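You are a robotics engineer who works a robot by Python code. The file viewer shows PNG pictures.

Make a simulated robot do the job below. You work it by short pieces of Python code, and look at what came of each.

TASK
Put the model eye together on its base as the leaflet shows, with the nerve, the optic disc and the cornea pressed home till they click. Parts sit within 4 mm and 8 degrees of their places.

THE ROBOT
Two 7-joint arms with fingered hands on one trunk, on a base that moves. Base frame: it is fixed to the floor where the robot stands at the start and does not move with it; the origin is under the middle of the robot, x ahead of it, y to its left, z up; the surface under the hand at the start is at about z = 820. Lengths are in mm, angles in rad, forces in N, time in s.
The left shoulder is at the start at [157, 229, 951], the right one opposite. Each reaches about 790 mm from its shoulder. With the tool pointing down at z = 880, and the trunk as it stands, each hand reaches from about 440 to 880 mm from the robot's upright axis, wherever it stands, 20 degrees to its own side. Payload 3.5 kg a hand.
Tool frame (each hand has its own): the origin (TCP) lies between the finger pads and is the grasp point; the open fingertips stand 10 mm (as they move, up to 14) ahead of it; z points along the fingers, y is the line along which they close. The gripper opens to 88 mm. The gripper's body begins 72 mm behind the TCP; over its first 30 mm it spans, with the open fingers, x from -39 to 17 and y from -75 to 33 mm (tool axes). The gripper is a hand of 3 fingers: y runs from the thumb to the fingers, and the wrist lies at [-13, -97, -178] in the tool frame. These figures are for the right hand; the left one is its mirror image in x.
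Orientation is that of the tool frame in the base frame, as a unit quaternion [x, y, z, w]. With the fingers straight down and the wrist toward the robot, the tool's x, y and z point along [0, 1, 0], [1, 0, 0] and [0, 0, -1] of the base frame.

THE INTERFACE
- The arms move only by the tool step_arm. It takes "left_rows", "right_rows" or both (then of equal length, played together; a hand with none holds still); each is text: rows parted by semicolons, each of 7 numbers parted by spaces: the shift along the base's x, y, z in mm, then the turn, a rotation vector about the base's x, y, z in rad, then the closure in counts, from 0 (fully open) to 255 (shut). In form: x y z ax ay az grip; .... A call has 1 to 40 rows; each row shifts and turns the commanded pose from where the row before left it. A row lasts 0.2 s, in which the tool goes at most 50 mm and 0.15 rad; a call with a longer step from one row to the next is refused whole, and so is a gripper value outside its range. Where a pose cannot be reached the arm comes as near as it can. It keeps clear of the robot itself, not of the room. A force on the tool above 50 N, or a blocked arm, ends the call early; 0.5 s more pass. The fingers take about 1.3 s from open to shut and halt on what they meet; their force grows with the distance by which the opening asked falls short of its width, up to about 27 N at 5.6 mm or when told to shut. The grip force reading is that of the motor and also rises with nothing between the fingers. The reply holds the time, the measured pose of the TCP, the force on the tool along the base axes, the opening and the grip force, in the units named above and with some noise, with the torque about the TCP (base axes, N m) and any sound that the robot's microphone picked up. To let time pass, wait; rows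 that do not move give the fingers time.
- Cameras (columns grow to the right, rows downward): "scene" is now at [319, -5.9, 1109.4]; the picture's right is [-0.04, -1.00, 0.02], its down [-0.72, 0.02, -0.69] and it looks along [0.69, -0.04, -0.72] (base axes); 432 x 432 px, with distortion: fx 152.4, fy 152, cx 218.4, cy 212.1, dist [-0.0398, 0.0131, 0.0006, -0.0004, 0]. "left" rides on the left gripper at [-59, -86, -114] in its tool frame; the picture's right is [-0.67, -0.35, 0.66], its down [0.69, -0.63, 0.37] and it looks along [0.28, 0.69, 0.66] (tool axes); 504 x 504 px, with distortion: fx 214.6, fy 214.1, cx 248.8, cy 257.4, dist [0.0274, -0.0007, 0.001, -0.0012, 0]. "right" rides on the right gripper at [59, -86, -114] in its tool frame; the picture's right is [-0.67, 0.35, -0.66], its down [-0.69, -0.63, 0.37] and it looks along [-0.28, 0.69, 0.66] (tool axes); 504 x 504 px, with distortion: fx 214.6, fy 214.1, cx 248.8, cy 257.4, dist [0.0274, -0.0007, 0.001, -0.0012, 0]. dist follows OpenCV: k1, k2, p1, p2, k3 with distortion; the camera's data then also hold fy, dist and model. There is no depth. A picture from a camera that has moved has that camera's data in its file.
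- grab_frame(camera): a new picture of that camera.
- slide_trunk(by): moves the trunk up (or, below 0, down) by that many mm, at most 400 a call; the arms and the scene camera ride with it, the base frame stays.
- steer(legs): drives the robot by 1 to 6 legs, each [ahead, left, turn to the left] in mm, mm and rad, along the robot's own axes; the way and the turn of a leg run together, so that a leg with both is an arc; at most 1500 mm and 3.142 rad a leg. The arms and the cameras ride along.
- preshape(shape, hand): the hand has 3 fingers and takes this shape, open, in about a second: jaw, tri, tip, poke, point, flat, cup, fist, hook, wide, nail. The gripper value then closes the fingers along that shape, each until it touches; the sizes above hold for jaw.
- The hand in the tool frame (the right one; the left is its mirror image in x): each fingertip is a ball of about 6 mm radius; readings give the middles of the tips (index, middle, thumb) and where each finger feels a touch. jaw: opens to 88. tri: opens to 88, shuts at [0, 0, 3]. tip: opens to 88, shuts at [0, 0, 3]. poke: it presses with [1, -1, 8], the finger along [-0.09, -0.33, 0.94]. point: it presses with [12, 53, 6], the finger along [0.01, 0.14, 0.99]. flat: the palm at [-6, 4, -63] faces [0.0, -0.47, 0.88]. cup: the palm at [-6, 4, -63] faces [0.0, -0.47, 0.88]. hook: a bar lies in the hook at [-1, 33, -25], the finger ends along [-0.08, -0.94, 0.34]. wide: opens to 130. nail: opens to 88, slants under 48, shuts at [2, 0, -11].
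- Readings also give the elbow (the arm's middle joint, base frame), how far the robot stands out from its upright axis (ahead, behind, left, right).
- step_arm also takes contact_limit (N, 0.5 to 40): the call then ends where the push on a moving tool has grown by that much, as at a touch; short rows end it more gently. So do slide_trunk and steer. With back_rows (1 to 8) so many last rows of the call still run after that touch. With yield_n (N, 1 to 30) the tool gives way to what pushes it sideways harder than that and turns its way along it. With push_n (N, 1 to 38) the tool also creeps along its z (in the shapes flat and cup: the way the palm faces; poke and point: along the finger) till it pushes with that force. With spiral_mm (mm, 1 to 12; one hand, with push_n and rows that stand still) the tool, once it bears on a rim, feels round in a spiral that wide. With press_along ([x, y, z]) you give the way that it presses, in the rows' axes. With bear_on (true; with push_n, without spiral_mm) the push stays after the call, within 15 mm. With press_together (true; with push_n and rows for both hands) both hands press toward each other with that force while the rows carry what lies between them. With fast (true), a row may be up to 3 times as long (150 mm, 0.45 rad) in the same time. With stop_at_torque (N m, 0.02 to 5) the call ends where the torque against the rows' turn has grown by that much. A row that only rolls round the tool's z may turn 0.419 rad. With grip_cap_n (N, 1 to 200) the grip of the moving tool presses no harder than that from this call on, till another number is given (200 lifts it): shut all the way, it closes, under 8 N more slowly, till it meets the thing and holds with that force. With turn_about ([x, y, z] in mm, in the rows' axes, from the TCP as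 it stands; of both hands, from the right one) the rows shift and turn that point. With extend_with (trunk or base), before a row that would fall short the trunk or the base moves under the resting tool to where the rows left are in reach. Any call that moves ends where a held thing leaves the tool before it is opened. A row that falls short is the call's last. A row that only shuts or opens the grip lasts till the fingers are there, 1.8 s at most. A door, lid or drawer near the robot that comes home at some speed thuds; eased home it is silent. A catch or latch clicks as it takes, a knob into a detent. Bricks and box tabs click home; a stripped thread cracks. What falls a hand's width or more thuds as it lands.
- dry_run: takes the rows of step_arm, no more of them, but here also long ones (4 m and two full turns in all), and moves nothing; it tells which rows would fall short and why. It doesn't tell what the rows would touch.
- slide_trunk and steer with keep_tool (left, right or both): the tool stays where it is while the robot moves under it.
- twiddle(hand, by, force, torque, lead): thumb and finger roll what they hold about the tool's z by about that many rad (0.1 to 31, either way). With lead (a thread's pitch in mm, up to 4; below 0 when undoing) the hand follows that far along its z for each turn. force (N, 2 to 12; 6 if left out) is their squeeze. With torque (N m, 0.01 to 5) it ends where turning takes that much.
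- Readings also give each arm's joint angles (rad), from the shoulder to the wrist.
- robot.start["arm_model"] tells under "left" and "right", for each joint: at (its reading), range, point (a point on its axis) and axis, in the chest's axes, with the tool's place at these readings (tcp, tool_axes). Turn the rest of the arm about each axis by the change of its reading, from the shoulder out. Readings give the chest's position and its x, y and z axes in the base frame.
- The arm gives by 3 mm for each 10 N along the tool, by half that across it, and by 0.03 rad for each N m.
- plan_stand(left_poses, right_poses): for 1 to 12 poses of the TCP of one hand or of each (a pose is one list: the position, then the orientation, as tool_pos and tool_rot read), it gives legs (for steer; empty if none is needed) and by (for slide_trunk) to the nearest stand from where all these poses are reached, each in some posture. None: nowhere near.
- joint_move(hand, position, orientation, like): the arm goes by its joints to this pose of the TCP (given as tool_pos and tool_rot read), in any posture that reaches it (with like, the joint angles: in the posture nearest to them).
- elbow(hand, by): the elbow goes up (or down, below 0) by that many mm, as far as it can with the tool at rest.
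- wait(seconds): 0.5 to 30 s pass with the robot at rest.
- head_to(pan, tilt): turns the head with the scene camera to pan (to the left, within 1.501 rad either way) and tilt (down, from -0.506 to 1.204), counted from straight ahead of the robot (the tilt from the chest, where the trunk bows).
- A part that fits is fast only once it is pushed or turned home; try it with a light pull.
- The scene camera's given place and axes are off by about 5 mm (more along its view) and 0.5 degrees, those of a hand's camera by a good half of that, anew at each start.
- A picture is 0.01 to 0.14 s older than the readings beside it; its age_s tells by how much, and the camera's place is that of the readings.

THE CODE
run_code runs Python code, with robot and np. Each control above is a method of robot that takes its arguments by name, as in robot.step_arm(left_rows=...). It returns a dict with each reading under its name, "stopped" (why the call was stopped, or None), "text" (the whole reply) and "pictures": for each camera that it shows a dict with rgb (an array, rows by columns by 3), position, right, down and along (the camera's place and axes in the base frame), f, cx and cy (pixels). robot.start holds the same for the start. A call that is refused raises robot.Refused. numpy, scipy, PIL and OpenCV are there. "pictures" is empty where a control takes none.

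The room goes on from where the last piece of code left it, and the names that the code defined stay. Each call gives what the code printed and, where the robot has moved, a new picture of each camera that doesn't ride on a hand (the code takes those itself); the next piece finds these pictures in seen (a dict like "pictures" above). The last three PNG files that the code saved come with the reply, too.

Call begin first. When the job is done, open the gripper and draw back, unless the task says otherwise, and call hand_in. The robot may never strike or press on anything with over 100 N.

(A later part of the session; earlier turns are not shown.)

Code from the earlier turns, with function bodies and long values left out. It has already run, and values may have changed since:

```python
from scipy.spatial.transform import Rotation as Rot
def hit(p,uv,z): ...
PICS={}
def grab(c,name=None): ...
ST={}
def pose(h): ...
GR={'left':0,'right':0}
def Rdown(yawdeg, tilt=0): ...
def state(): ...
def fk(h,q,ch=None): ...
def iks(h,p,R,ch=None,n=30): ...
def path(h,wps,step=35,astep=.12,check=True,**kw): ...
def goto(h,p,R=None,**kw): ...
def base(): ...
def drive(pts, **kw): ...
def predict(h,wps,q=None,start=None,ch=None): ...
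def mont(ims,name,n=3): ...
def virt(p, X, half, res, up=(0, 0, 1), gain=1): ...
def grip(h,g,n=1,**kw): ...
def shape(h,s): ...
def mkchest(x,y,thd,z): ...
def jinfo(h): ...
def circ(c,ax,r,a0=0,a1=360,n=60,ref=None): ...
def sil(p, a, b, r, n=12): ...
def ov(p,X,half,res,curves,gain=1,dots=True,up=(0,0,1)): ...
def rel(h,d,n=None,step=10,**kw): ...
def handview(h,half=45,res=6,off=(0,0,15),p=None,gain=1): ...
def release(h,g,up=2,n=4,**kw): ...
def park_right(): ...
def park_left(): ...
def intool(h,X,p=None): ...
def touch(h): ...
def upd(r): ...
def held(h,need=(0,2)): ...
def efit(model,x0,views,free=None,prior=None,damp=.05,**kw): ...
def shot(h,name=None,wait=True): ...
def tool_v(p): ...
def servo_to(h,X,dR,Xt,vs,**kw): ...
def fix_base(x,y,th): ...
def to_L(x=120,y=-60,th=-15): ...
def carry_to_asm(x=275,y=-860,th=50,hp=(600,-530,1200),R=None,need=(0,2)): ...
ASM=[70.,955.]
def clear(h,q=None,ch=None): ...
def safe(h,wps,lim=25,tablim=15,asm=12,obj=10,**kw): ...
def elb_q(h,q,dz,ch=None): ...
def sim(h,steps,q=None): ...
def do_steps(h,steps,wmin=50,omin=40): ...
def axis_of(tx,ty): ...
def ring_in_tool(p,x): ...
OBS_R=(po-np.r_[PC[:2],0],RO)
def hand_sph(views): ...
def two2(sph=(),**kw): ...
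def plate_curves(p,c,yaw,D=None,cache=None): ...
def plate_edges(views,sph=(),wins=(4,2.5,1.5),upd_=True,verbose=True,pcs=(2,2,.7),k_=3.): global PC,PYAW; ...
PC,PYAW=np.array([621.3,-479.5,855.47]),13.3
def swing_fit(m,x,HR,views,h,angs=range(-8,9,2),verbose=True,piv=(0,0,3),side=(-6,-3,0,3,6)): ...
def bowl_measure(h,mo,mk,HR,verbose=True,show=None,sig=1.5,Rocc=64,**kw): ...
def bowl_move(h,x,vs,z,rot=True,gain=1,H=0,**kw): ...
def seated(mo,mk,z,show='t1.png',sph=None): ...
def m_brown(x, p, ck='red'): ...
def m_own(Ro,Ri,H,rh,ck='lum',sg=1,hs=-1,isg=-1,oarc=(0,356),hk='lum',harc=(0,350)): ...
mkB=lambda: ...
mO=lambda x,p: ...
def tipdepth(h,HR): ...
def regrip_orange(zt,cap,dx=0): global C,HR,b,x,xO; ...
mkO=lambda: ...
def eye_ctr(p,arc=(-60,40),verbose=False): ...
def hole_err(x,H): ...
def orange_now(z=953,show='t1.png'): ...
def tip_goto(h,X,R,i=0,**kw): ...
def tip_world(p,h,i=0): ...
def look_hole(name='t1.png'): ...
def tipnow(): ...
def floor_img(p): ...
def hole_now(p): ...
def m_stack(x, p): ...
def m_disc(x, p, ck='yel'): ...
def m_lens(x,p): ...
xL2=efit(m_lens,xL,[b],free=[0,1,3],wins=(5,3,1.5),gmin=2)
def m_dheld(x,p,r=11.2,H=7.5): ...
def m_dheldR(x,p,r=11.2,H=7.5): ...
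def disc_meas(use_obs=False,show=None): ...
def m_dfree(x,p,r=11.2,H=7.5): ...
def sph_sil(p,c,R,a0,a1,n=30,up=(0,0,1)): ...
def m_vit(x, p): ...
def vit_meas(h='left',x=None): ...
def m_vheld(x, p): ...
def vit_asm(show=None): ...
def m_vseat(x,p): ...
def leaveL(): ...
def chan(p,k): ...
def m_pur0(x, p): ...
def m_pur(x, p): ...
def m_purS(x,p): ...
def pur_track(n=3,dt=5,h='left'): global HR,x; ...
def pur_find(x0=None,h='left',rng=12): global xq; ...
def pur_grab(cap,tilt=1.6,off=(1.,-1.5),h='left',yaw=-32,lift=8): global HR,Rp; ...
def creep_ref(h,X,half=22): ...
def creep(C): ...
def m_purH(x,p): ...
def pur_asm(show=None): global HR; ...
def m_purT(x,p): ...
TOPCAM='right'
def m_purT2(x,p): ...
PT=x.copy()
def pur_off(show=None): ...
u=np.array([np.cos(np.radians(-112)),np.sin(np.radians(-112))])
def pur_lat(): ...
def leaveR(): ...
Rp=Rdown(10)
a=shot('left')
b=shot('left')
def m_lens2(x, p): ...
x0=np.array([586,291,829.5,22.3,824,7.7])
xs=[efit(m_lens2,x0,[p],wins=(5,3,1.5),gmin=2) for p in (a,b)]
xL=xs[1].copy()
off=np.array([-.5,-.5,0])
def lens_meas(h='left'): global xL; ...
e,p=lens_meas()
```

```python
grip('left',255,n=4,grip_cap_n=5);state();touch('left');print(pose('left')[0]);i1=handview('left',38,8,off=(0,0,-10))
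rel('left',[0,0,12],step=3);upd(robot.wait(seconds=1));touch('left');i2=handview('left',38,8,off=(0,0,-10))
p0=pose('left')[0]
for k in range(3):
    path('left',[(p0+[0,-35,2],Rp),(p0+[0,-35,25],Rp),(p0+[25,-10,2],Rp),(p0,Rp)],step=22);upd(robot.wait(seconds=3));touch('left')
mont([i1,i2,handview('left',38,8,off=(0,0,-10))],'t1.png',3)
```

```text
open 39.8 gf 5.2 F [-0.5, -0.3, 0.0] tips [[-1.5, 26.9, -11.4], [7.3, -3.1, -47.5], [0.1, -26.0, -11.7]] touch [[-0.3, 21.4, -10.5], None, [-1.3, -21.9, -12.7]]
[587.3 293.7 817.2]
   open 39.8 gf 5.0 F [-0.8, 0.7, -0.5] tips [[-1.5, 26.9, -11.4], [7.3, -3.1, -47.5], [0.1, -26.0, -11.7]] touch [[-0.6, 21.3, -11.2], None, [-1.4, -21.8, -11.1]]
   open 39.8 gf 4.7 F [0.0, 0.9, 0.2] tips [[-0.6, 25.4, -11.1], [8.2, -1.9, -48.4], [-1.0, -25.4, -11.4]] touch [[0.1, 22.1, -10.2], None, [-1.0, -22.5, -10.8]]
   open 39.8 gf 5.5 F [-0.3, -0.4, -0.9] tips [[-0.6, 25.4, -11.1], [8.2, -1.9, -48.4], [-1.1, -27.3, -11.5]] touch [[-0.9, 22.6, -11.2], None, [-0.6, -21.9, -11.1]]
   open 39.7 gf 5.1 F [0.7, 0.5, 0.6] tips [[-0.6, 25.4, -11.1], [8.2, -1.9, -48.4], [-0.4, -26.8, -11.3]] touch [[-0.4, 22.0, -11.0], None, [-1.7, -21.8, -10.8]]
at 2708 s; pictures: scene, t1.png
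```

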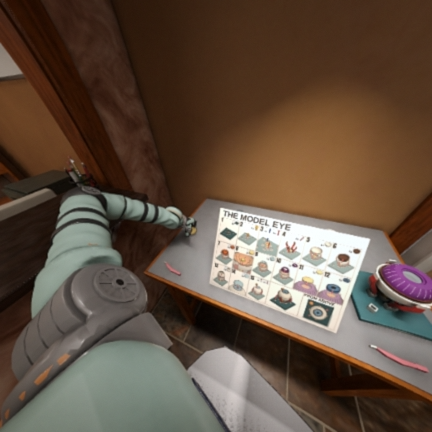

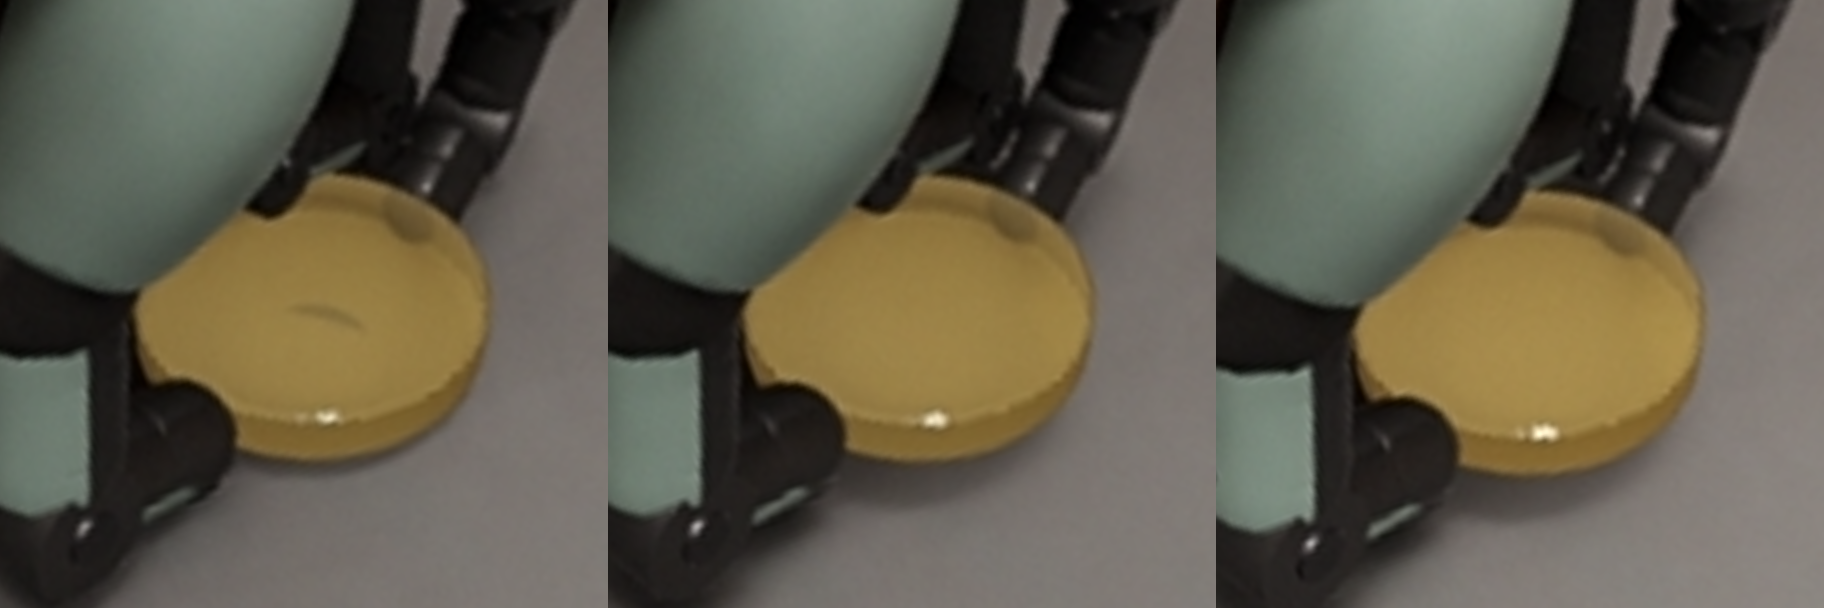

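```python
safe('left',[([587,292,900],Rp),([585,280,1060],Rp),([570,220,1150],Rdown(0)),([600,60,1160],Rdown(-10))],step=22,astep=.06,tablim=5);held('left');jinfo('left')
Rp=Rdown(-10);carry_to_asm(x=290,y=-875,th=38,hp=(680,-490,1100),R=Rp)
po,RO=OBS_R[0]+np.r_[PC[:2],0],OBS_R[1];safe('right',[(po+[20,-30,130],RO),(po,RO)])
safe('left',[(np.r_[PC[:2],1050],Rp),(np.r_[PC[:2],995],Rp)],step=12,asm=3);held('left');jinfo('left')
def m_lheld(x,p,r=21.8,H=6.):
    ax=axis_of(x[3],x[4]);c=np.array(x[:3]);v=p['position']-c;v=v-ax*(v@ax)
    if p['cam']=='left': return [(circ(c+ax*H/2,ax,r,95,185,20,v),'yel',1),(circ(c-ax*H/2,ax,r,-20,70,20,v),'yel',1),(circ(c+ax*H/2,ax,r,-15,60,16,v),'lum',1)]
    return [(circ(c-ax*H/2,ax,r,-50,50,20,v),'lum',0),(circ(c+ax*H/2,ax,r,-50,50,20,v),'lum',0)]
LT=np.array([-.8,0,-11.])
def lens_asm(show=None):
    c0=pose('left')[0]+[0,0,11];vs=two2([(c0,25),(np.r_[PC[:2],939],63)],verbose=False);p=vs[0];pp,RR=tool_v(p);x0=np.r_[pp+RR.apply(LT),0,0]
    x=efit(m_lheld,x0,[p],wins=(4,2,1.5),gmin=1.5,verbose=False,prior=lambda x:np.tile(RR.inv().apply(x[:3]-x0[:3])*[.03,.15,.2],4));c,ax=ring_in_tool(p,x)
    xx=efit(lambda x,p:m_purT2(x,p)[:3],np.r_[PC[:2],PT[2],0,0,PT[5:]],[p],free=[0,1],wins=(4,2,1.5),gmin=1.5,verbose=False)
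    print('lens',(x[:3]-np.r_[PC[:2],0]).round(1),'tilt',x[3:].round(1),'in tool',c.round(1),'purple',(xx[:2]-PC[:2]).round(1),'eye',(eye_ctr(p)-PC[:2]).round(1));touch('left')
    rec=circ(np.r_[xx[:2],974.1],[0,0,1],23.35)
    if show: mont([ov(p,(x[:3]+np.r_[PC[:2],974])/2,50,6,[c[0] for c in m_lheld(x,p)]+[rec],gain=1.3),ov(vs[1],(x[:3]+np.r_[PC[:2],974])/2,50,6,[c[0] for c in m_lheld(x,vs[1])]+[rec],gain=1.3)],show,2)
    return x,xx,vs
x,xx,vs=lens_asm('t1.png')
```

```text
open 39.1 gf 4.7 F [1.2, -0.4, 0.5] tips [[-0.7, 26.0, -11.3], [8.2, -1.9, -48.4], [-1.3, -26.4, -13.1]] touch [[-1.0, 22.0, -11.2], None, [-0.7, -21.3, -11.9]]
left pos [601.9, 58.0, 1160.2] q [1.435, 1.609, -0.942, 1.962, 1.916, -1.545, 1.232] elb [316.3, 293.8, 1277.6] {'leaf': 66, 'wall': 281, 'tab': 319, 'counter': 181, 'asm': 483, 'obj': 287}
base [117.4, -769.3, -0.194] stopped None out [548.0, 260.0, 579.0, 565.0]
   open 38.8 gf 5.1 F [0.3, -0.3, 0.0] tips [[-1.0, 25.0, -11.5], [8.2, -1.9, -48.4], [-0.1, -26.5, -10.8]] touch [[-0.5, 21.0, -11.3], None, [-0.5, -23.6, -10.6]]
base [291.1, -877.2, 0.66] stopped None out [586.0, 265.0, 446.0, 569.0]
   open 39.4 gf 5.2 F [0.5, -0.1, -0.5] tips [[-1.0, 25.0, -11.5], [8.2, -1.9, -48.4], [-0.7, -26.0, -11.3]] touch [[0.7, 21.7, -11.6], None, [-0.4, -22.3, -10.6]]
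left pos [680.3, -492.9, 1102.3] q [1.484, 0.887, -0.984, 1.653, 1.843, -1.395, 0.654] elb [320.1, -375.9, 1215.7] {'leaf': 145, 'wall': 252, 'tab': 297, 'counter': 740, 'asm': 117, 'obj': 259}
   open 39.3 gf 4.2 F [-0.4, 0.6, 0.3] tips [[-1.7, 25.2, -10.0], [8.2, -1.9, -48.4], [-1.1, -26.3, -12.0]] touch [[-0.7, 22.1, -10.2], None, [-1.2, -21.6, -10.6]]
left pos [623.0, -477.4, 994.1] q [1.187, 1.014, -0.991, 1.881, 1.602, -1.203, 0.616] elb [252.7, -361.4, 1156.2] {'leaf': 84, 'wall': 309, 'tab': 189, 'counter': 705, 'asm': 6, 'obj': 193}
lens [   0.6   -0.8 1006.2] tilt [1.9 0.6] in tool [ -0.2  -0.9 -10.5] purple [ 0.7 -1. ] eye [ 0.7 -0.2]
   open 39.3 gf 4.9 F [0.4, 0.7, 0.7] tips [[-1.7, 25.2, -10.0], [8.2, -1.9, -48.4], [-1.1, -26.3, -12.0]] touch [[-1.6, 21.8, -9.8], None, [-0.8, -20.8, -10.7]]
at 2741 s; pictures: scene, t1.png
```

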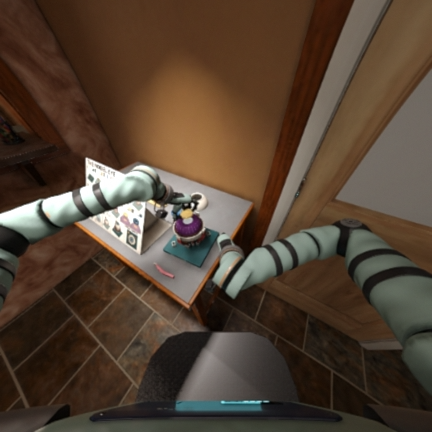

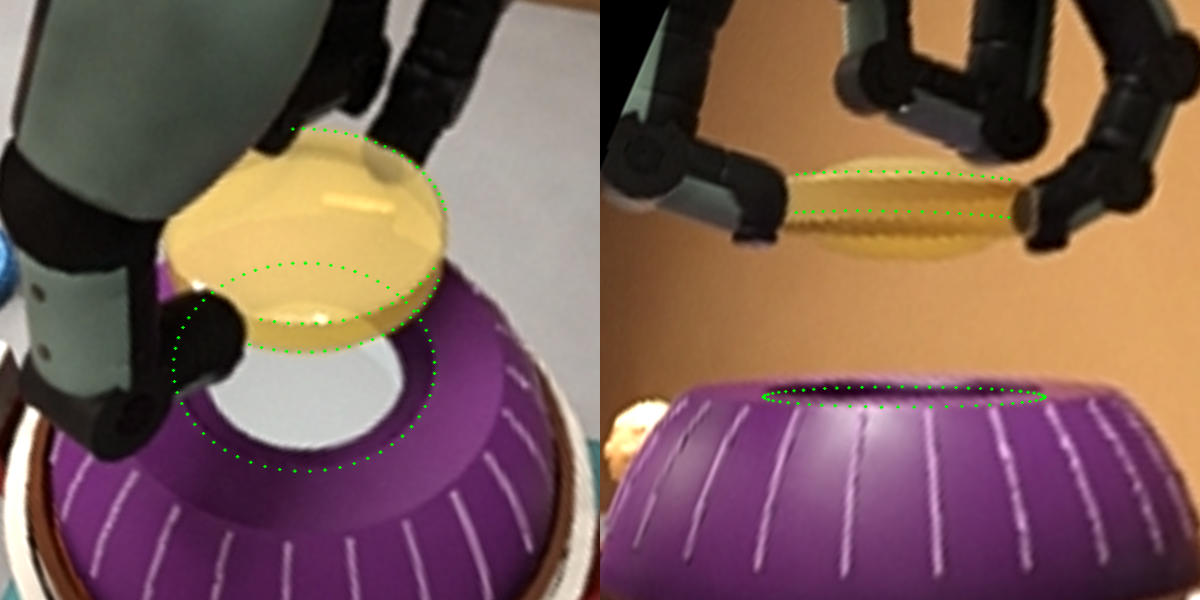

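```python
r=servo_to('left',x[:3],Rot.identity(),np.r_[xx[:2],986],vs,step=3,check=False,contact_limit=2);x,xx,vs=lens_asm()
for i in range(3):
    d=xx[:2]-x[:2]
    if np.linalg.norm(d)<.9: break
    rel('left',np.r_[d*.6,0],step=1,contact_limit=2);x,xx,vs=lens_asm()
r=rel('left',[0,0,-7],step=1,contact_limit=1.5);x,xx,vs=lens_asm('t1.png')
```

```text
lens [  0.2  -2.9 986.4] tilt [1.2 0.6] in tool [ -2.4  -1.  -11. ] purple [ 0.7 -1.6] eye [ 0.7 -0.7]
   open 38.6 gf 4.9 F [-0.3, 0.2, -0.2] tips [[-1.7, 25.2, -10.0], [8.2, -1.9, -48.4], [-0.8, -26.1, -10.4]] touch [[-1.1, 22.2, -10.6], None, [-0.6, -22.0, -11.0]]
lens [  0.7  -1.5 986. ] tilt [1.4 0.9] in tool [ -1.7   0.7 -11.7] purple [ 0.8 -1.3] eye [ 0.7 -0.4]
   open 38.6 gf 5.0 F [0.1, 0.4, -0.4] tips [[-1.7, 25.2, -10.0], [8.2, -1.9, -48.4], [-0.8, -26.1, -10.4]] touch [[-1.4, 21.8, -10.3], None, [-0.9, -22.8, -10.8]]
STOPPED: stopped in row 6 (left hand): the force on the tool changed by as much as was asked; the commanded pose now lies on the row's line, as far along as the tool got
lens [  2.2  -1.1 981.8] tilt [0.6 1.8] in tool [ -0.8   0.7 -11.9] purple [ 1. -2.] eye [ 0.9 -0.7]
   open 38.6 gf 5.4 F [0.6, 0.8, 0.8] tips [[-1.7, 25.2, -10.0], [8.2, -1.9, -48.4], [-0.8, -26.1, -10.4]] touch [[-2.7, 21.8, -8.8], None, [-1.0, -22.1, -9.9]]
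at 2746 s; pictures: scene, t1.png
```

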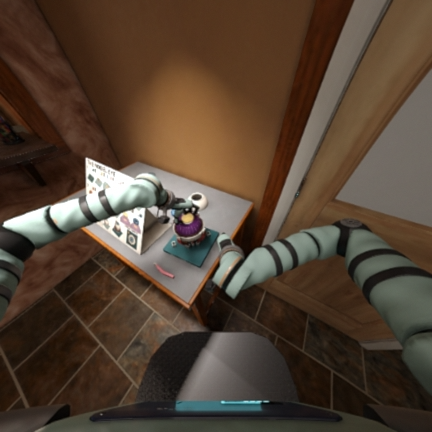

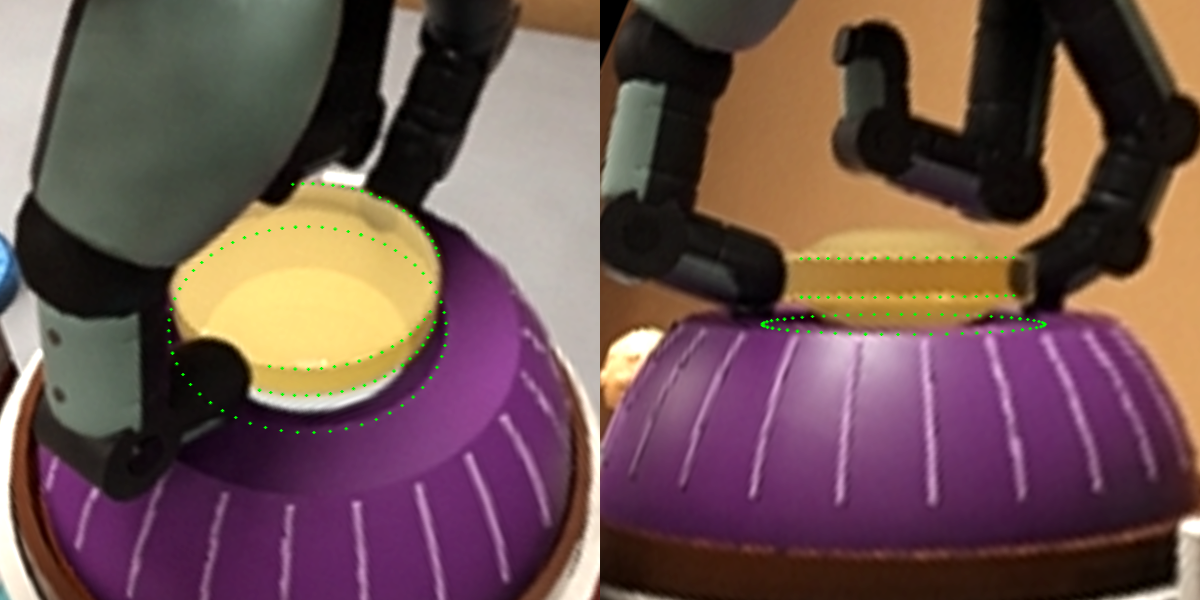

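```python
GR['left']=150;r=release('left',112,up=1.5,n=5);state();touch('left');print(r.get('heard'))
i0=virt(shot('right'),np.r_[PC[:2],975],50,6,gain=1.3)[0]
r=rel('left',[0,0,35],step=5,contact_limit=3);touch('left')
vs=two2([(np.r_[PC[:2],939],63)],verbose=False)
mont([virt(vs[0],np.r_[PC[:2],975],50,6,gain=1.2)[0],i0,virt(vs[1],np.r_[PC[:2],975],50,6,gain=1.3)[0]],'t1.png',3)
```

```text
open 50.2 gf 0.0 F [-0.1, 0.1, 0.1] tips [[-0.2, 30.0, -8.5], [7.5, -3.3, -40.1], [-0.2, -30.9, -10.3]] touch None
None
   open 50.2 gf 0.1 F [-0.5, -0.2, 0.0] tips [[-0.2, 30.0, -8.5], [7.5, -3.3, -40.1], [-0.2, -30.9, -10.3]] touch None
at 2751 s; pictures: scene, t1.png
```

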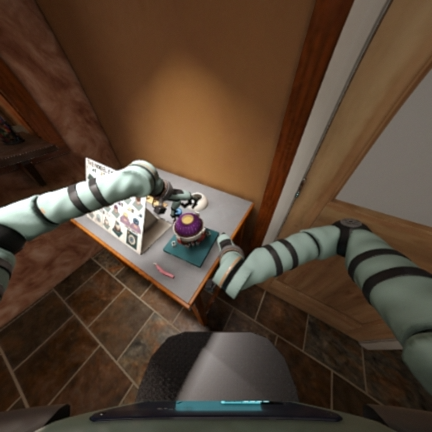

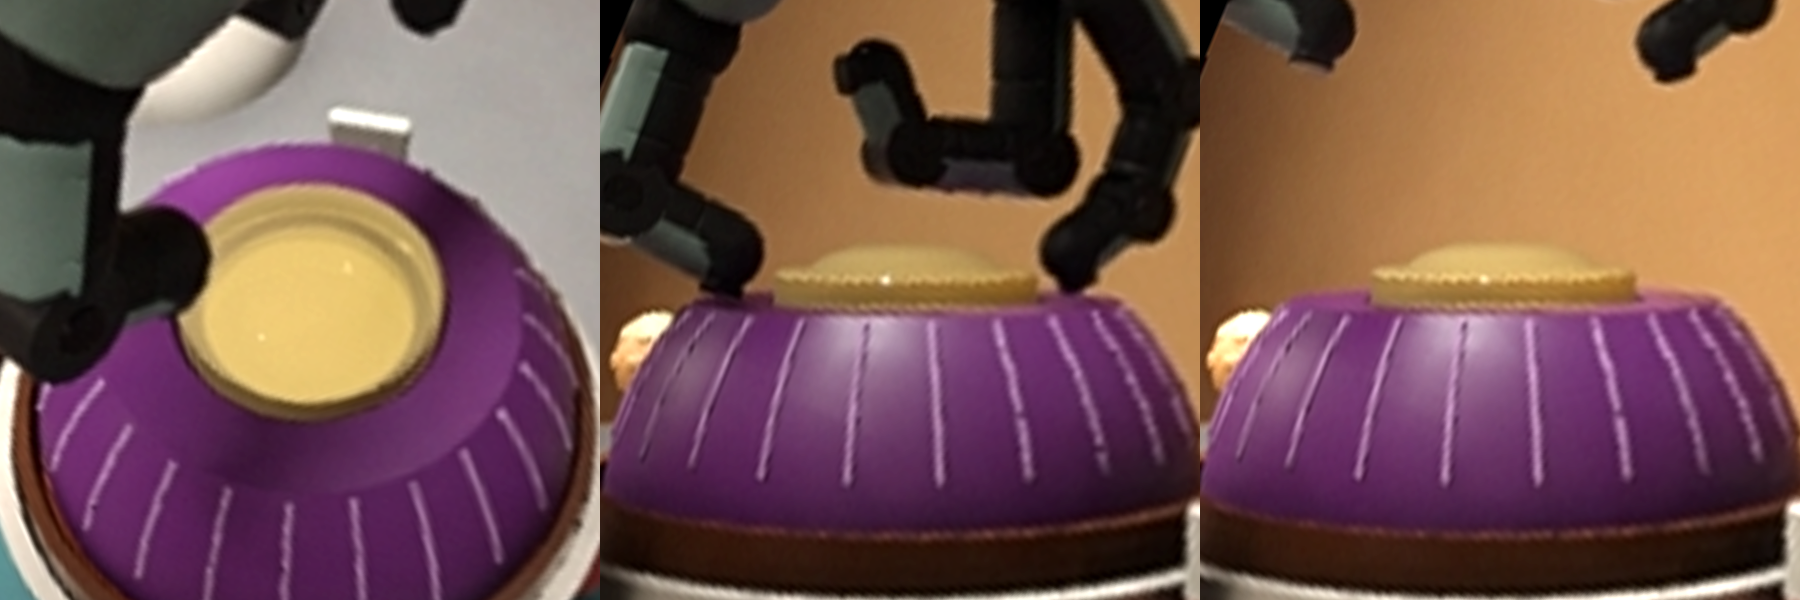

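```python
def m_lseat(x,p):
    ax=axis_of(x[3],x[4]);c=np.array(x[:3]);v=p['position']-c;el=v[2]/np.linalg.norm(v);v=v-ax*(v@ax)
    if p['cam']==TOPCAM: return [(circ(c,ax,21.9,100,260,30,v),'pur',-1),(circ(c,ax,21.9,-60,60,20,v),'lum',1)]
    return [(circ(c,ax,21.9,-60,60,20,v),'lum',0)]+[(s,'pur',-1) for s in sil(p,c-ax*3.5,c-ax*1,21.9,n=4)]
TOPCAM='left';x=efit(m_lseat,np.r_[PC[:2]+[.8,-1],979,0,0],vs,wins=(4,2,1.5),gmin=2);print((x[:3]-np.r_[PC[:2],0]).round(1),x[3:].round(1));LENS=x.copy()
mont([ov(p,np.r_[PC[:2],975],40,7,[c[0] for c in m_lseat(x,p)],gain=1.2) for p in vs],'t1.png',2)
ASM[1]=985.;OSK={'iris'}
for yw in (0,20,40,60):
    w,q=predict('left',[(np.r_[PC[:2],1060],Rdown(yw)),([708,-280,1050],Rdown(yw)),([708,-280,830],Rdown(yw))]);print('L',yw,w,q.round(2))
qo=np.array(ST['right_joint angles'])
for yw in (75,90,105,120):
    print(yw);q=sim('right',[('h',pose('right')[0]+[20,-30,130],pose('right')[1]),('b',285,-865,50),('h',[740,-560,1080],Rdown(yw)),('h',[708,-280,1030],Rdown(yw)),('h',[708,-280,830],Rdown(yw))][:])
```

```text
fit [ 622.89 -477.07  979.38   -0.67    0.03] n 80 med 0.11 sd [0.12 0.14 0.13 0.27 0.38]
[  0.7  -1.5 979.4] [-0.7  0. ]
L 0 {'leaf': -46, 'wall': 212, 'tab': 24, 'counter': 660, 'asm': 30, 'obj': 4, 'err': 0.033} [ 1.28  0.35 -0.81  0.11  1.9  -0.94 -0.72]
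L 20 {'leaf': -46, 'wall': 213, 'tab': 23, 'counter': 693, 'asm': 15, 'obj': 14, 'err': 0.001} [ 1.18  0.5  -1.    0.56  1.49 -0.79  0.12]
L 40 {'leaf': -36, 'wall': 220, 'tab': 23, 'counter': 707, 'asm': 13, 'obj': 25, 'err': 0.001} [ 1.21  0.52 -1.15  0.7   1.17 -0.86  0.87]
L 60 {'leaf': -17, 'wall': 231, 'tab': 23, 'counter': 697, 'asm': 4, 'obj': 37, 'err': 0.001} [ 1.26  0.45 -1.26  0.64  1.09 -1.04  1.39]
75
h [ 291. -877.   38. 1191.] [ 661. -682. 1066.] {'leaf': 286, 'wall': 110, 'tab': 167, 'asm': 72, 'obj': 287} err 0.0 [ 1.43  0.76 -1.16  2.43  1.55 -2.5   2.25] elb [ 771. -944. 1180.]
b [ 285. -865.   50. 1191.] [ 661. -682. 1066.] {'leaf': 279, 'wall': 91, 'tab': 253, 'asm': 114, 'obj': 317} err 0.108 [ 1.3   0.93 -1.04  2.5   1.91 -2.85  2.57] elb [ 791. -886. 1170.]
h [ 285. -865.   50. 1191.] [ 740. -560. 1080.] {'leaf': 226, 'wall': 129, 'tab': 132, 'asm': 102, 'obj': 237} err 0.001 [ 0.94  0.32 -0.02  1.87  1.6  -2.57  1.15] elb [ 698. -821. 1024.]
h [ 285. -865.   50. 1191.] [ 708. -280. 1030.] {'leaf': 46, 'wall': 173, 'tab': 150, 'asm': 59, 'obj': 97} err 0.126 [ 1.71 -0.02 -0.28  0.13  0.85 -1.1   0.3 ] elb [ 591. -680. 1215.]
h [ 285. -865.   50. 1191.] [ 708. -280.  830.] {'leaf': 28, 'wall': 231, 'tab': 20, 'asm': -34, 'obj': 44} err 0.242 [ 1.39 -0.08 -1.07  0.13  1.29 -0.66  0.26] elb [ 578. -696. 1101.]
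90
h [ 291. -877.   38. 1191.] [ 661. -682. 1066.] {'leaf': 286, 'wall': 110, 'tab': 167, 'asm': 72, 'obj': 287} err 0.0 [ 1.43  0.76 -1.16  2.43  1.55 -2.5   2.25] elb [ 771. -944. 1180.]
b [ 285. -865.   50. 1191.] [ 661. -682. 1066.] {'leaf': 279, 'wall': 91, 'tab': 253, 'asm': 114, 'obj': 317} err 0.108 [ 1.3   0.93 -1.04  2.5   1.91 -2.85  2.57] elb [ 791. -886. 1170.]
h [ 285. -865.   50. 1191.] [ 740. -560. 1080.] {'leaf': 216, 'wall': 128, 'tab': 121, 'asm': 96, 'obj': 239} err 0.001 [ 0.95  0.3   0.06  1.8   1.73 -2.59  0.91] elb [ 695. -816. 1025.]
h [ 285. -865.   50. 1191.] [ 708. -280. 1030.] {'leaf': 68, 'wall': 148, 'tab': 153, 'asm': 64, 'obj': 97} err 0.15 [ 1.7   0.01 -0.08  0.12  0.88 -1.14 -0.05] elb [ 603. -685. 1217.]
h [ 285. -865.   50. 1191.] [ 708. -280.  830.] {'leaf': 44, 'wall': 231, 'tab': 24, 'asm': -28, 'obj': 58} err 0.26 [ 1.37 -0.07 -0.67  0.12  1.2  -0.72 -0.2 ] elb [ 588. -696. 1108.]
105
h [ 291. -877.   38. 1191.] [ 661. -682. 1066.] {'leaf': 286, 'wall': 110, 'tab': 167, 'asm': 72, 'obj': 287} err 0.0 [ 1.43  0.76 -1.16  2.43  1.55 -2.5   2.25] elb [ 771. -944. 1180.]
b [ 285. -865.   50. 1191.] [ 661. -682. 1066.] {'leaf': 279, 'wall': 91, 'tab': 253, 'asm': 114, 'obj': 317} err 0.108 [ 1.3   0.93 -1.04  2.5   1.91 -2.85  2.57] elb [ 791. -886. 1170.]
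h [ 285. -865.   50. 1191.] [ 740. -560. 1080.] {'leaf': 209, 'wall': 112, 'tab': 111, 'asm': 91, 'obj': 244} err 0.015 [ 0.98  0.28  0.12  1.7   1.92 -2.67  0.73] elb [ 695. -808. 1033.]
h [ 285. -865.   50. 1191.] [ 708. -280. 1030.] {'leaf': 80, 'wall': 126, 'tab': 163, 'asm': 70, 'obj': 106} err 0.191 [ 1.73  0.04  0.13  0.04  0.87 -1.2  -0.38] elb [ 613. -689. 1230.]
h [ 285. -865.   50. 1191.] [ 708. -280.  830.] {'leaf': 41, 'wall': 227, 'tab': 37, 'asm': -28, 'obj': 62} err 0.29 [ 1.42 -0.07 -0.2   0.04  1.   -0.83 -0.57] elb [ 598. -693. 1129.]
120
h [ 291. -877.   38. 1191.] [ 661. -682. 1066.] {'leaf': 286, 'wall': 110, 'tab': 167, 'asm': 72, 'obj': 287} err 0.0 [ 1.43  0.76 -1.16  2.43  1.55 -2.5   2.25] elb [ 771. -944. 1180.]
b [ 285. -865.   50. 1191.] [ 661. -682. 1066.] {'leaf': 279, 'wall': 91, 'tab': 253, 'asm': 114, 'obj': 317} err 0.108 [ 1.3   0.93 -1.04  2.5   1.91 -2.85  2.57] elb [ 791. -886. 1170.]
h [ 285. -865.   50. 1191.] [ 740. -560. 1080.] {'leaf': 206, 'wall': 92, 'tab': 106, 'asm': 87, 'obj': 250} err 0.047 [ 1.02  0.34  0.09  1.58  2.11 -2.67  0.55] elb [ 709. -811. 1048.]
h [ 285. -865.   50. 1191.] [ 708. -280. 1030.] {'leaf': 74, 'wall': 111, 'tab': 179, 'asm': 67, 'obj': 122} err 0.243 [ 1.54  0.    0.27  0.44  0.9  -1.56 -0.43] elb [ 625. -696. 1170.]
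h [ 285. -865.   50. 1191.] [ 708. -280.  830.] {'leaf': 39, 'wall': 208, 'tab': 49, 'asm': -28, 'obj': 67} err 0.336 [ 1.24 -0.06  0.09  0.44  0.83 -1.21 -0.63] elb [ 614. -717. 1081.]
at 2751 s; pictures: t1.png
```

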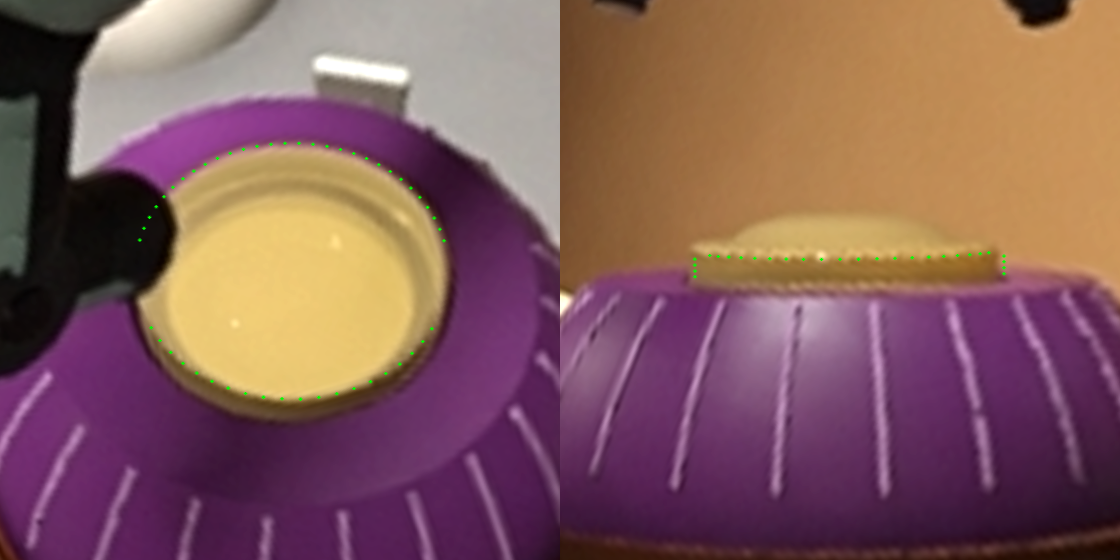

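```python
leaveL();shape('left','fist');drive([('t',50)]);fix_base(285,-865,50)
safe('right',[([740,-600,1130],Rdown(80,10)),([789,-400,1050],Rdown(80,10))]);jinfo('right');ez=ST['right_elbow'][2]
pre=[('e',1078-ez),('b',285,-865,50,1100),('r',330,-935,55),('r',400,-930,67),('h',[810,-300,1030],Rdown(80,10)),('b',450,-920,75),('b',490,-910,85),('b',520,-900,92)]
q=sim('right',pre+[('h',[708,-280,1000],Rdown(105)),('h',[708,-280,828],Rdown(105)),('h',[708,-280,1040],Rdown(105)),('h',np.r_[PC[:2],1040],Rdown(105)),('h',np.r_[PC[:2],985],Rdown(105))])
```

```text
base [290.3, -872.8, 0.874] stopped None out [456.0, 248.0, 548.0, 566.0]
right pos [788.0, -397.9, 1051.9] q [1.283, 0.482, -0.585, 1.119, 1.269, -1.323, 0.492] elb [734.7, -797.9, 1126.1] {'leaf': 176, 'wall': 121, 'tab': 248, 'counter': 824, 'asm': 96, 'obj': 177}
e [ 290. -873.   50. 1192.] [ 788. -398. 1052.] {'leaf': 176, 'wall': 157, 'tab': 201, 'asm': 97, 'obj': 177} err 0 [ 1.19  0.14  0.02  1.11  0.89 -1.61  0.29] elb [ 669. -756. 1079.]
b [ 285. -865.   50. 1100.] [ 788. -398. 1052.] {'leaf': 177, 'wall': 154, 'tab': 134, 'asm': 93, 'obj': 173} err 0.0 [ 1.4   0.18  0.12  1.28  1.04 -1.99  0.5 ] elb [ 690. -712. 1013.]
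r [ 330. -935.   55. 1100.] [ 790. -426. 1052.] {'leaf': 181, 'wall': 127, 'tab': 134, 'asm': 98, 'obj': 173} err 0 [ 1.4   0.18  0.12  1.28  1.04 -1.99  0.5 ] elb [ 720. -748. 1013.]
r [ 400. -930.   67. 1100.] [ 744. -336. 1052.] {'leaf': 127, 'wall': 130, 'tab': 134, 'asm': 75, 'obj': 138} err 0 [ 1.4   0.18  0.12  1.28  1.04 -1.99  0.5 ] elb [ 742. -666. 1013.]
h [ 400. -930.   67. 1100.] [ 810. -300. 1030.] {'leaf': 129, 'wall': 121, 'tab': 142, 'asm': 81, 'obj': 135} err 0.0 [ 1.45  0.25  0.07  1.03  0.77 -1.7   0.54] elb [ 757. -665. 1034.]
b [ 450. -920.   75. 1100.] [ 810. -300. 1030.] {'leaf': 129, 'wall': 104, 'tab': 106, 'asm': 71, 'obj': 137} err 0.0 [ 1.28  0.25  0.16  1.4   0.8  -2.01  0.73] elb [ 780. -628.  985.]
b [ 490. -910.   85. 1100.] [ 810. -300. 1030.] {'leaf': 129, 'wall': 105, 'tab': 71, 'asm': 51, 'obj': 137} err 0.0 [ 1.15  0.25  0.31  1.7   0.85 -2.31  0.87] elb [ 778. -585.  950.]
b [ 520. -900.   92. 1100.] [ 810. -300. 1030.] {'leaf': 129, 'wall': 116, 'tab': 54, 'asm': 29, 'obj': 121} err 0.001 [ 1.1   0.21  0.43  1.89  0.88 -2.54  0.94] elb [ 762. -553.  933.]
h [ 520. -900.   92. 1100.] [ 708. -280. 1000.] {'leaf': 67, 'wall': 129, 'tab': 59, 'asm': -19, 'obj': 50} err 0.0 [ 1.2   0.09  0.39  1.65  1.08 -2.59  0.8 ] elb [ 720. -544.  950.]
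h [ 520. -900.   92. 1100.] [ 708. -280.  828.] {'leaf': 61, 'wall': 114, 'tab': -15, 'asm': -8, 'obj': 25} err 0.0 [ 0.8   0.17  0.15  1.61  0.82 -1.89  0.48] elb [ 770. -618.  862.]
h [ 520. -900.   92. 1100.] [ 708. -280. 1040.] {'leaf': 64, 'wall': 122, 'tab': -1, 'asm': -27, 'obj': 25} err 0.0 [ 1.31  0.09  0.45  1.62  1.15 -2.77  0.91] elb [ 708. -529.  982.]
h [ 520. -900.   92. 1100.] [ 622. -476. 1040.] {'leaf': 32, 'wall': 127, 'tab': 2, 'asm': -45, 'obj': 107} err 0.296 [ 0.86 -0.39  0.04  2.35  0.82 -2.85  0.97] elb [ 605. -658.  880.]
h [ 520. -900.   92. 1100.] [ 622. -476.  985.] {'leaf': 62, 'wall': 127, 'tab': -20, 'asm': -18, 'obj': 182} err 0.241 [ 0.71 -0.39 -0.01  2.4   0.85 -2.85  0.97] elb [ 613. -687.  858.]
at 2764 s; pictures: scene
```

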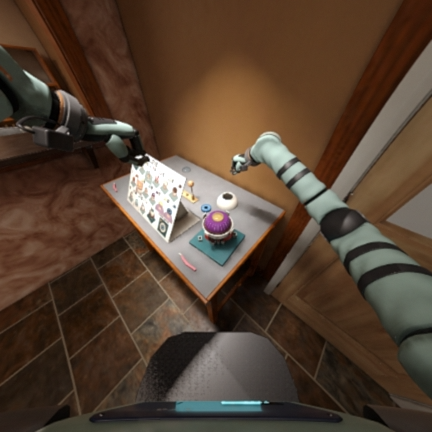

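```python
import time;t0=time.time();res=[]
for st in [(400,-900,70),(430,-890,75),(460,-890,80),(490,-890,85),(520,-890,92)]:
  for cz in (1100,1145,1190):
    ch=mkchest(*st,cz)
    for yw in (85,105,125):
        best=None
        for m,q,el in iks('right',np.array([708,-280,828.]),Rdown(yw),ch,5):
            if q[5]>.2: continue
            for dz in (0,40,-40):
                q2=elb_q('right',q,dz,ch) if dz else q
                c=clear('right',q2,ch);sc=min(c['leaf'],c['wall']-20,c['asm'],c['obj']+15)
                if best is None or sc>best[0]: best=(sc,st,cz,yw,q2.round(2),c,fk('right',q2,ch)[2][3].round())
            break
        if best: res.append(best)
res.sort(key=lambda r:-r[0]);print(time.time()-t0)
for r in res[:14]: print(r)
```

```text
4.789260625839233
(27, (400, -900, 70), 1100, 125, array([ 1.37,  0.45, -0.77,  0.76,  1.71, -1.22, -0.25]), {'leaf': 44, 'wall': 100, 'tab': 21, 'counter': 716, 'asm': 27, 'obj': 15}, array([ 783., -639., 1014.]))
(27, (430, -890, 75), 1145, 125, array([ 1.16,  0.46, -0.69,  0.86,  1.56, -1.16, -0.21]), {'leaf': 44, 'wall': 81, 'tab': 20, 'counter': 716, 'asm': 27, 'obj': 14}, array([ 802., -638., 1024.]))
(27, (430, -890, 75), 1190, 125, array([ 1.2 ,  0.31, -0.73,  0.45,  1.67, -1.01, -0.54]), {'leaf': 44, 'wall': 130, 'tab': 21, 'counter': 716, 'asm': 27, 'obj': 15}, array([ 754., -629., 1080.]))
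(27, (460, -890, 80), 1145, 125, array([ 1.62,  0.72, -1.93,  1.08,  2.42, -0.46, -0.38]), {'leaf': 44, 'wall': 59, 'tab': 21, 'counter': 716, 'asm': 27, 'obj': 15}, array([ 844., -591., 1149.]))
(21, (490, -890, 85), 1190, 125, array([ 1.34,  0.73, -1.62,  1.04,  1.98, -0.52, -0.13]), {'leaf': 44, 'wall': 41, 'tab': 21, 'counter': 716, 'asm': 27, 'obj': 15}, array([ 866., -590., 1137.]))
(19, (490, -890, 85), 1100, 125, array([ 1.86,  0.93, -2.07,  1.43,  2.11, -0.35,  0.03]), {'leaf': 44, 'wall': 39, 'tab': 21, 'counter': 716, 'asm': 27, 'obj': 15}, array([ 884., -565., 1164.]))
(17, (460, -890, 80), 1100, 125, array([ 1.06,  0.58, -0.48,  1.27,  1.43, -1.42,  0.14]), {'leaf': 44, 'wall': 37, 'tab': 20, 'counter': 716, 'asm': 27, 'obj': 15}, array([ 851., -624.,  953.]))
(16, (490, -890, 85), 1190, 85, array([ 1.28,  0.7 , -1.49,  1.23,  1.06, -0.93,  1.43]), {'leaf': 43, 'wall': 43, 'tab': 21, 'counter': 716, 'asm': 16, 'obj': 28}, array([ 863., -593., 1122.]))
(15, (460, -890, 80), 1145, 85, array([ 1.35,  0.73, -1.36,  1.29,  1.15, -1.03,  1.31]), {'leaf': 43, 'wall': 35, 'tab': 21, 'counter': 716, 'asm': 16, 'obj': 28}, array([ 861., -610., 1086.]))
(15, (460, -890, 80), 1190, 85, array([ 1.13,  0.56, -1.13,  1.08,  1.01, -1.02,  1.11]), {'leaf': 43, 'wall': 55, 'tab': 21, 'counter': 716, 'asm': 15, 'obj': 28}, array([ 831., -630., 1074.]))
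(14, (400, -900, 70), 1145, 85, array([ 1.74,  0.4 , -2.18,  0.85,  1.93, -0.45,  0.8 ]), {'leaf': 43, 'wall': 143, 'tab': 21, 'counter': 716, 'asm': 14, 'obj': 28}, array([ 742., -624., 1150.]))
(14, (460, -890, 80), 1190, 125, array([ 0.96,  0.08,  0.26,  0.81,  0.83, -1.41, -0.44]), {'leaf': 44, 'wall': 151, 'tab': 21, 'counter': 716, 'asm': 14, 'obj': 15}, array([ 731., -636., 1013.]))
(11, (400, -900, 70), 1100, 105, array([ 1.95,  0.5 , -2.33,  0.99,  2.81, -0.36, -0.25]), {'leaf': 61, 'wall': 127, 'tab': 21, 'counter': 714, 'asm': 11, 'obj': 25}, array([ 760., -616., 1155.]))
(11, (400, -900, 70), 1145, 105, array([ 1.35,  0.42, -1.1 ,  0.72,  1.58, -0.89,  0.12]), {'leaf': 61, 'wall': 113, 'tab': 21, 'counter': 714, 'asm': 11, 'obj': 25}, array([ 769., -652., 1061.]))
at 2764 s; pictures: none, as the robot has not moved
```

```python
p=seen['scene'] if 'scene' in seen else None
p=grab('scene');print(hit(p,210,303,820),hit(p,286,214,820))
stepsI=[('e',1095-ST['right_elbow'][2]),('r',330,-930,55),('r',400,-925,67),('h',[770,-330,1050],Rdown(95,5)),('b',455,-905,79),('h',[730,-300,1040],Rdown(118,3))]
q=sim('right',stepsI+[('h',[708,-280,960],Rdown(118)),('h',[708,-280,828],Rdown(118))])
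```

```text
Traceback (most recent call last):
  File "code329", line 2, in <module>
    p=grab('scene');print(hit(p,210,303,820),hit(p,286,214,820))
                          ~~~^^^^^^^^^^^^^^^
TypeError: hit() takes 3 positional arguments but 4 were given
at 2764 s; pictures: none, as the robot has not moved
```

```python
print(hit(p,(210,303),820),hit(p,(286,214),820))
stepsI=[('e',1095-ST['right_elbow'][2]),('r',330,-930,55),('r',400,-925,67),('h',[770,-330,1050],Rdown(95,5)),('b',455,-905,79),('h',[730,-300,1040],Rdown(118,3))]
q=sim('right',stepsI+[('h',[708,-280,960],Rdown(118)),('h',[708,-280,828],Rdown(118))])
```

```text
[ 439.131 -652.795  820.   ] [1003.492 -580.281  820.   ]
e [ 290. -873.   50. 1192.] [ 788. -398. 1052.] {'leaf': 176, 'wall': 142, 'tab': 217, 'asm': 97, 'obj': 177} err 0 [ 1.21  0.31 -0.27  1.11  1.09 -1.49  0.4 ] elb [ 705. -777. 1095.]
r [ 330. -930.   55. 1192.] [ 780. -414. 1055.] {'leaf': 174, 'wall': 123, 'tab': 217, 'asm': 95, 'obj': 177} err 0 [ 1.21  0.31 -0.27  1.11  1.09 -1.49  0.4 ] elb [ 734. -798. 1095.]
r [ 400. -925.   67. 1192.] [ 733. -327. 1055.] {'leaf': 117, 'wall': 111, 'tab': 217, 'asm': 91, 'obj': 133} err 0 [ 1.21  0.31 -0.27  1.11  1.09 -1.49  0.4 ] elb [ 768. -712. 1095.]
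h [ 400. -925.   67. 1192.] [ 770. -330. 1050.] {'leaf': 145, 'wall': 100, 'tab': 237, 'asm': 116, 'obj': 139} err 0.0 [ 1.27  0.34 -0.25  0.97  1.13 -1.54  0.36] elb [ 774. -708. 1115.]
b [ 455. -905.   79. 1192.] [ 770. -330. 1050.] {'leaf': 145, 'wall': 38, 'tab': 178, 'asm': 116, 'obj': 139} err 0.0 [ 0.98  0.52 -0.17  1.51  1.2  -1.85  0.75] elb [ 844. -672. 1057.]
h [ 455. -905.   79. 1192.] [ 730. -300. 1040.] {'leaf': 106, 'wall': 44, 'tab': 185, 'asm': 115, 'obj': 100} err 0.0 [ 1.11  0.45 -0.18  1.2   1.38 -1.74  0.27] elb [ 818. -643. 1083.]
h [ 455. -905.   79. 1192.] [ 708. -280.  960.] {'leaf': 86, 'wall': 79, 'tab': 153, 'asm': 73, 'obj': 31} err 0.0 [ 1.1   0.35 -0.24  0.99  1.23 -1.53  0.11] elb [ 788. -638. 1069.]
h [ 455. -905.   79. 1192.] [ 708. -280.  828.] {'leaf': 50, 'wall': 99, 'tab': 21, 'asm': 19, 'obj': 19} err 0.001 [ 1.04  0.25 -0.28  0.66  1.11 -1.12 -0.25] elb [ 763. -645. 1043.]
at 2764 s; pictures: none, as the robot has not moved
```

```python
stepsI=[('e',1090-ST['right_elbow'][2]),('r',330,-930,55),('r',400,-925,67),('h',[750,-320,1045],Rdown(98,4)),('b',450,-905,78),('h',[725,-295,1030],Rdown(115,3))]
q=sim('right',stepsI)
shape('right','jaw');grip('right',60,n=2)
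do_steps('right',stepsI);a=shot('right');PICS['ir1']=a
mont([virt(a,[708,-280,826],45,7,gain=1.1)[0],virt(a,[825,-320,850],78.75,4,gain=.9)[0]],'t1.png',2);print(a['position'])
```

```text
e [ 290. -873.   50. 1192.] [ 788. -398. 1052.] {'leaf': 176, 'wall': 145, 'tab': 212, 'asm': 97, 'obj': 177} err 0 [ 1.2   0.27 -0.2   1.11  1.04 -1.53  0.38] elb [ 697. -773. 1091.]
r [ 330. -930.   55. 1192.] [ 780. -414. 1055.] {'leaf': 174, 'wall': 127, 'tab': 212, 'asm': 95, 'obj': 177} err 0 [ 1.2   0.27 -0.2   1.11  1.04 -1.53  0.38] elb [ 726. -794. 1091.]
r [ 400. -925.   67. 1192.] [ 733. -327. 1055.] {'leaf': 117, 'wall': 118, 'tab': 212, 'asm': 91, 'obj': 133} err 0 [ 1.2   0.27 -0.2   1.11  1.04 -1.53  0.38] elb [ 759. -710. 1091.]
h [ 400. -925.   67. 1192.] [ 750. -320. 1045.] {'leaf': 127, 'wall': 121, 'tab': 240, 'asm': 107, 'obj': 121} err 0.001 [ 1.31  0.27 -0.2   0.88  1.09 -1.53  0.29] elb [ 755. -697. 1121.]
b [ 450. -905.   78. 1192.] [ 750. -320. 1045.] {'leaf': 127, 'wall': 68, 'tab': 177, 'asm': 107, 'obj': 121} err 0.0 [ 1.02  0.42 -0.13  1.42  1.15 -1.85  0.65] elb [ 814. -662. 1056.]
h [ 450. -905.   78. 1192.] [ 725. -295. 1030.] {'leaf': 104, 'wall': 74, 'tab': 186, 'asm': 108, 'obj': 88} err 0.0 [ 1.12  0.38 -0.14  1.17  1.27 -1.73  0.26] elb [ 799. -644. 1077.]
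e [786.7, -398.6, 1051.1] [1.199, 0.278, -0.209, 1.121, 1.047, -1.525, 0.387] elb [699.1, -776.7, 1087.2] {'leaf': 176, 'wall': 146, 'tab': 211, 'counter': 824, 'asm': 95, 'obj': 176} other 201
base [332.3, -931.9, 0.968] stopped None out [740.0, 257.0, 550.0, 318.0]
r [783.4, -412.7, 1051.7] [1.199, 0.279, -0.209, 1.121, 1.049, -1.525, 0.387] elb [729.7, -798.4, 1090.9] {'leaf': 175, 'wall': 125, 'tab': 211, 'counter': 836, 'asm': 95, 'obj': 176} other 221
base [397.3, -929.0, 1.157] stopped None out [741.0, 258.0, 550.0, 318.0]
r [740.7, -327.2, 1051.5] [1.199, 0.279, -0.209, 1.119, 1.049, -1.525, 0.387] elb [763.3, -713.9, 1090.9] {'leaf': 122, 'wall': 117, 'tab': 211, 'counter': 739, 'asm': 95, 'obj': 135} other 222
h [748.6, -320.8, 1044.4] [1.304, 0.269, -0.209, 0.906, 1.094, -1.539, 0.3] elb [757.8, -698.1, 1121.7] {'leaf': 127, 'wall': 123, 'tab': 240, 'counter': 733, 'asm': 104, 'obj': 123} other 222
base [451.0, -899.3, 1.368] stopped None out [691.0, 258.0, 550.0, 377.0]
b [748.6, -320.6, 1045.8] [1.002, 0.421, -0.127, 1.484, 1.169, -1.888, 0.695] elb [817.5, -659.4, 1051.3] {'leaf': 127, 'wall': 66, 'tab': 172, 'counter': 733, 'asm': 104, 'obj': 124} other 246
h [724.8, -293.6, 1029.9] [1.089, 0.386, -0.138, 1.234, 1.279, -1.759, 0.309] elb [803.8, -639.7, 1068.5] {'leaf': 101, 'wall': 81, 'tab': 191, 'counter': 703, 'asm': 108, 'obj': 89} other 245
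[ 709.955 -405.594 1139.765]
at 2781 s; pictures: scene, t1.png
```

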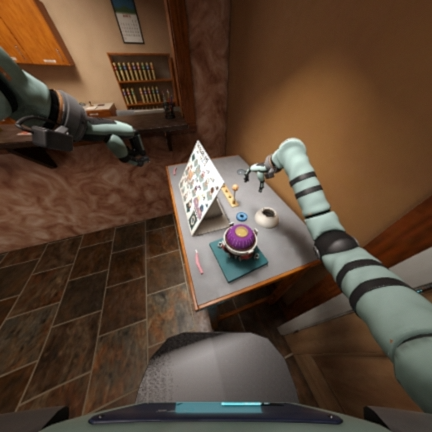

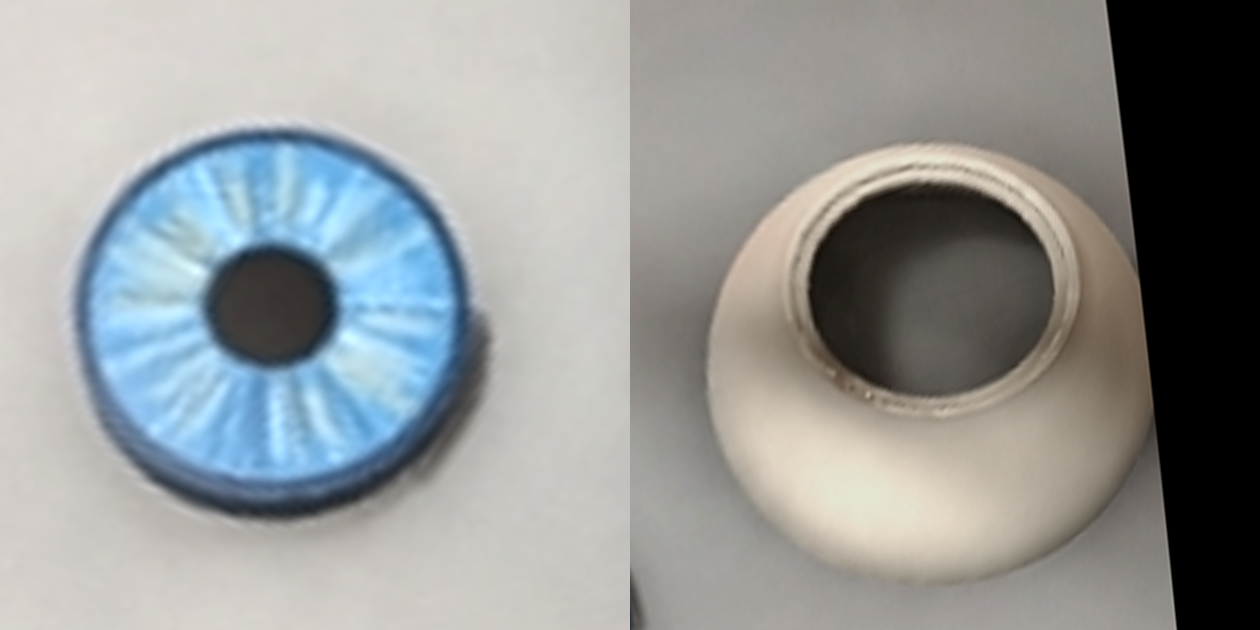

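```python
safe('right',[([815,-320,1000],Rdown(95,3)),([822,-322,915],Rdown(90,0))],step=20);jinfo('right');a=shot('right');PICS['wd1']=a
for wp in ([820,-400,930],Rdown(85,28)),([825,-420,905],Rdown(85,35)):
    w,q=predict('right',[([820,-380,960],Rdown(88,15)),wp]);print(w,q.round(2))
mont([virt(a,[825,-320,860],70,5,gain=.9)[0]],'t1.png',1)
```

```text
right pos [823.9, -324.5, 913.4] q [0.827, 0.456, -0.145, 1.286, 0.976, -1.545, 0.496] elb [834.6, -699.5, 1014.1] {'leaf': 166, 'wall': 48, 'tab': 108, 'counter': 777, 'asm': 65, 'obj': 28}
{'leaf': 181, 'wall': 28, 'tab': 52, 'counter': 800, 'asm': 38, 'obj': 49, 'err': 0.0} [ 0.33  0.45 -0.06  1.9   0.6  -1.1   0.52]
{'leaf': 181, 'wall': 28, 'tab': 38, 'counter': 800, 'asm': 44, 'obj': 46, 'err': 0.001} [ 0.18  0.42 -0.05  1.92  0.47 -0.81  0.41]
at 2784 s; pictures: scene, t1.png
```

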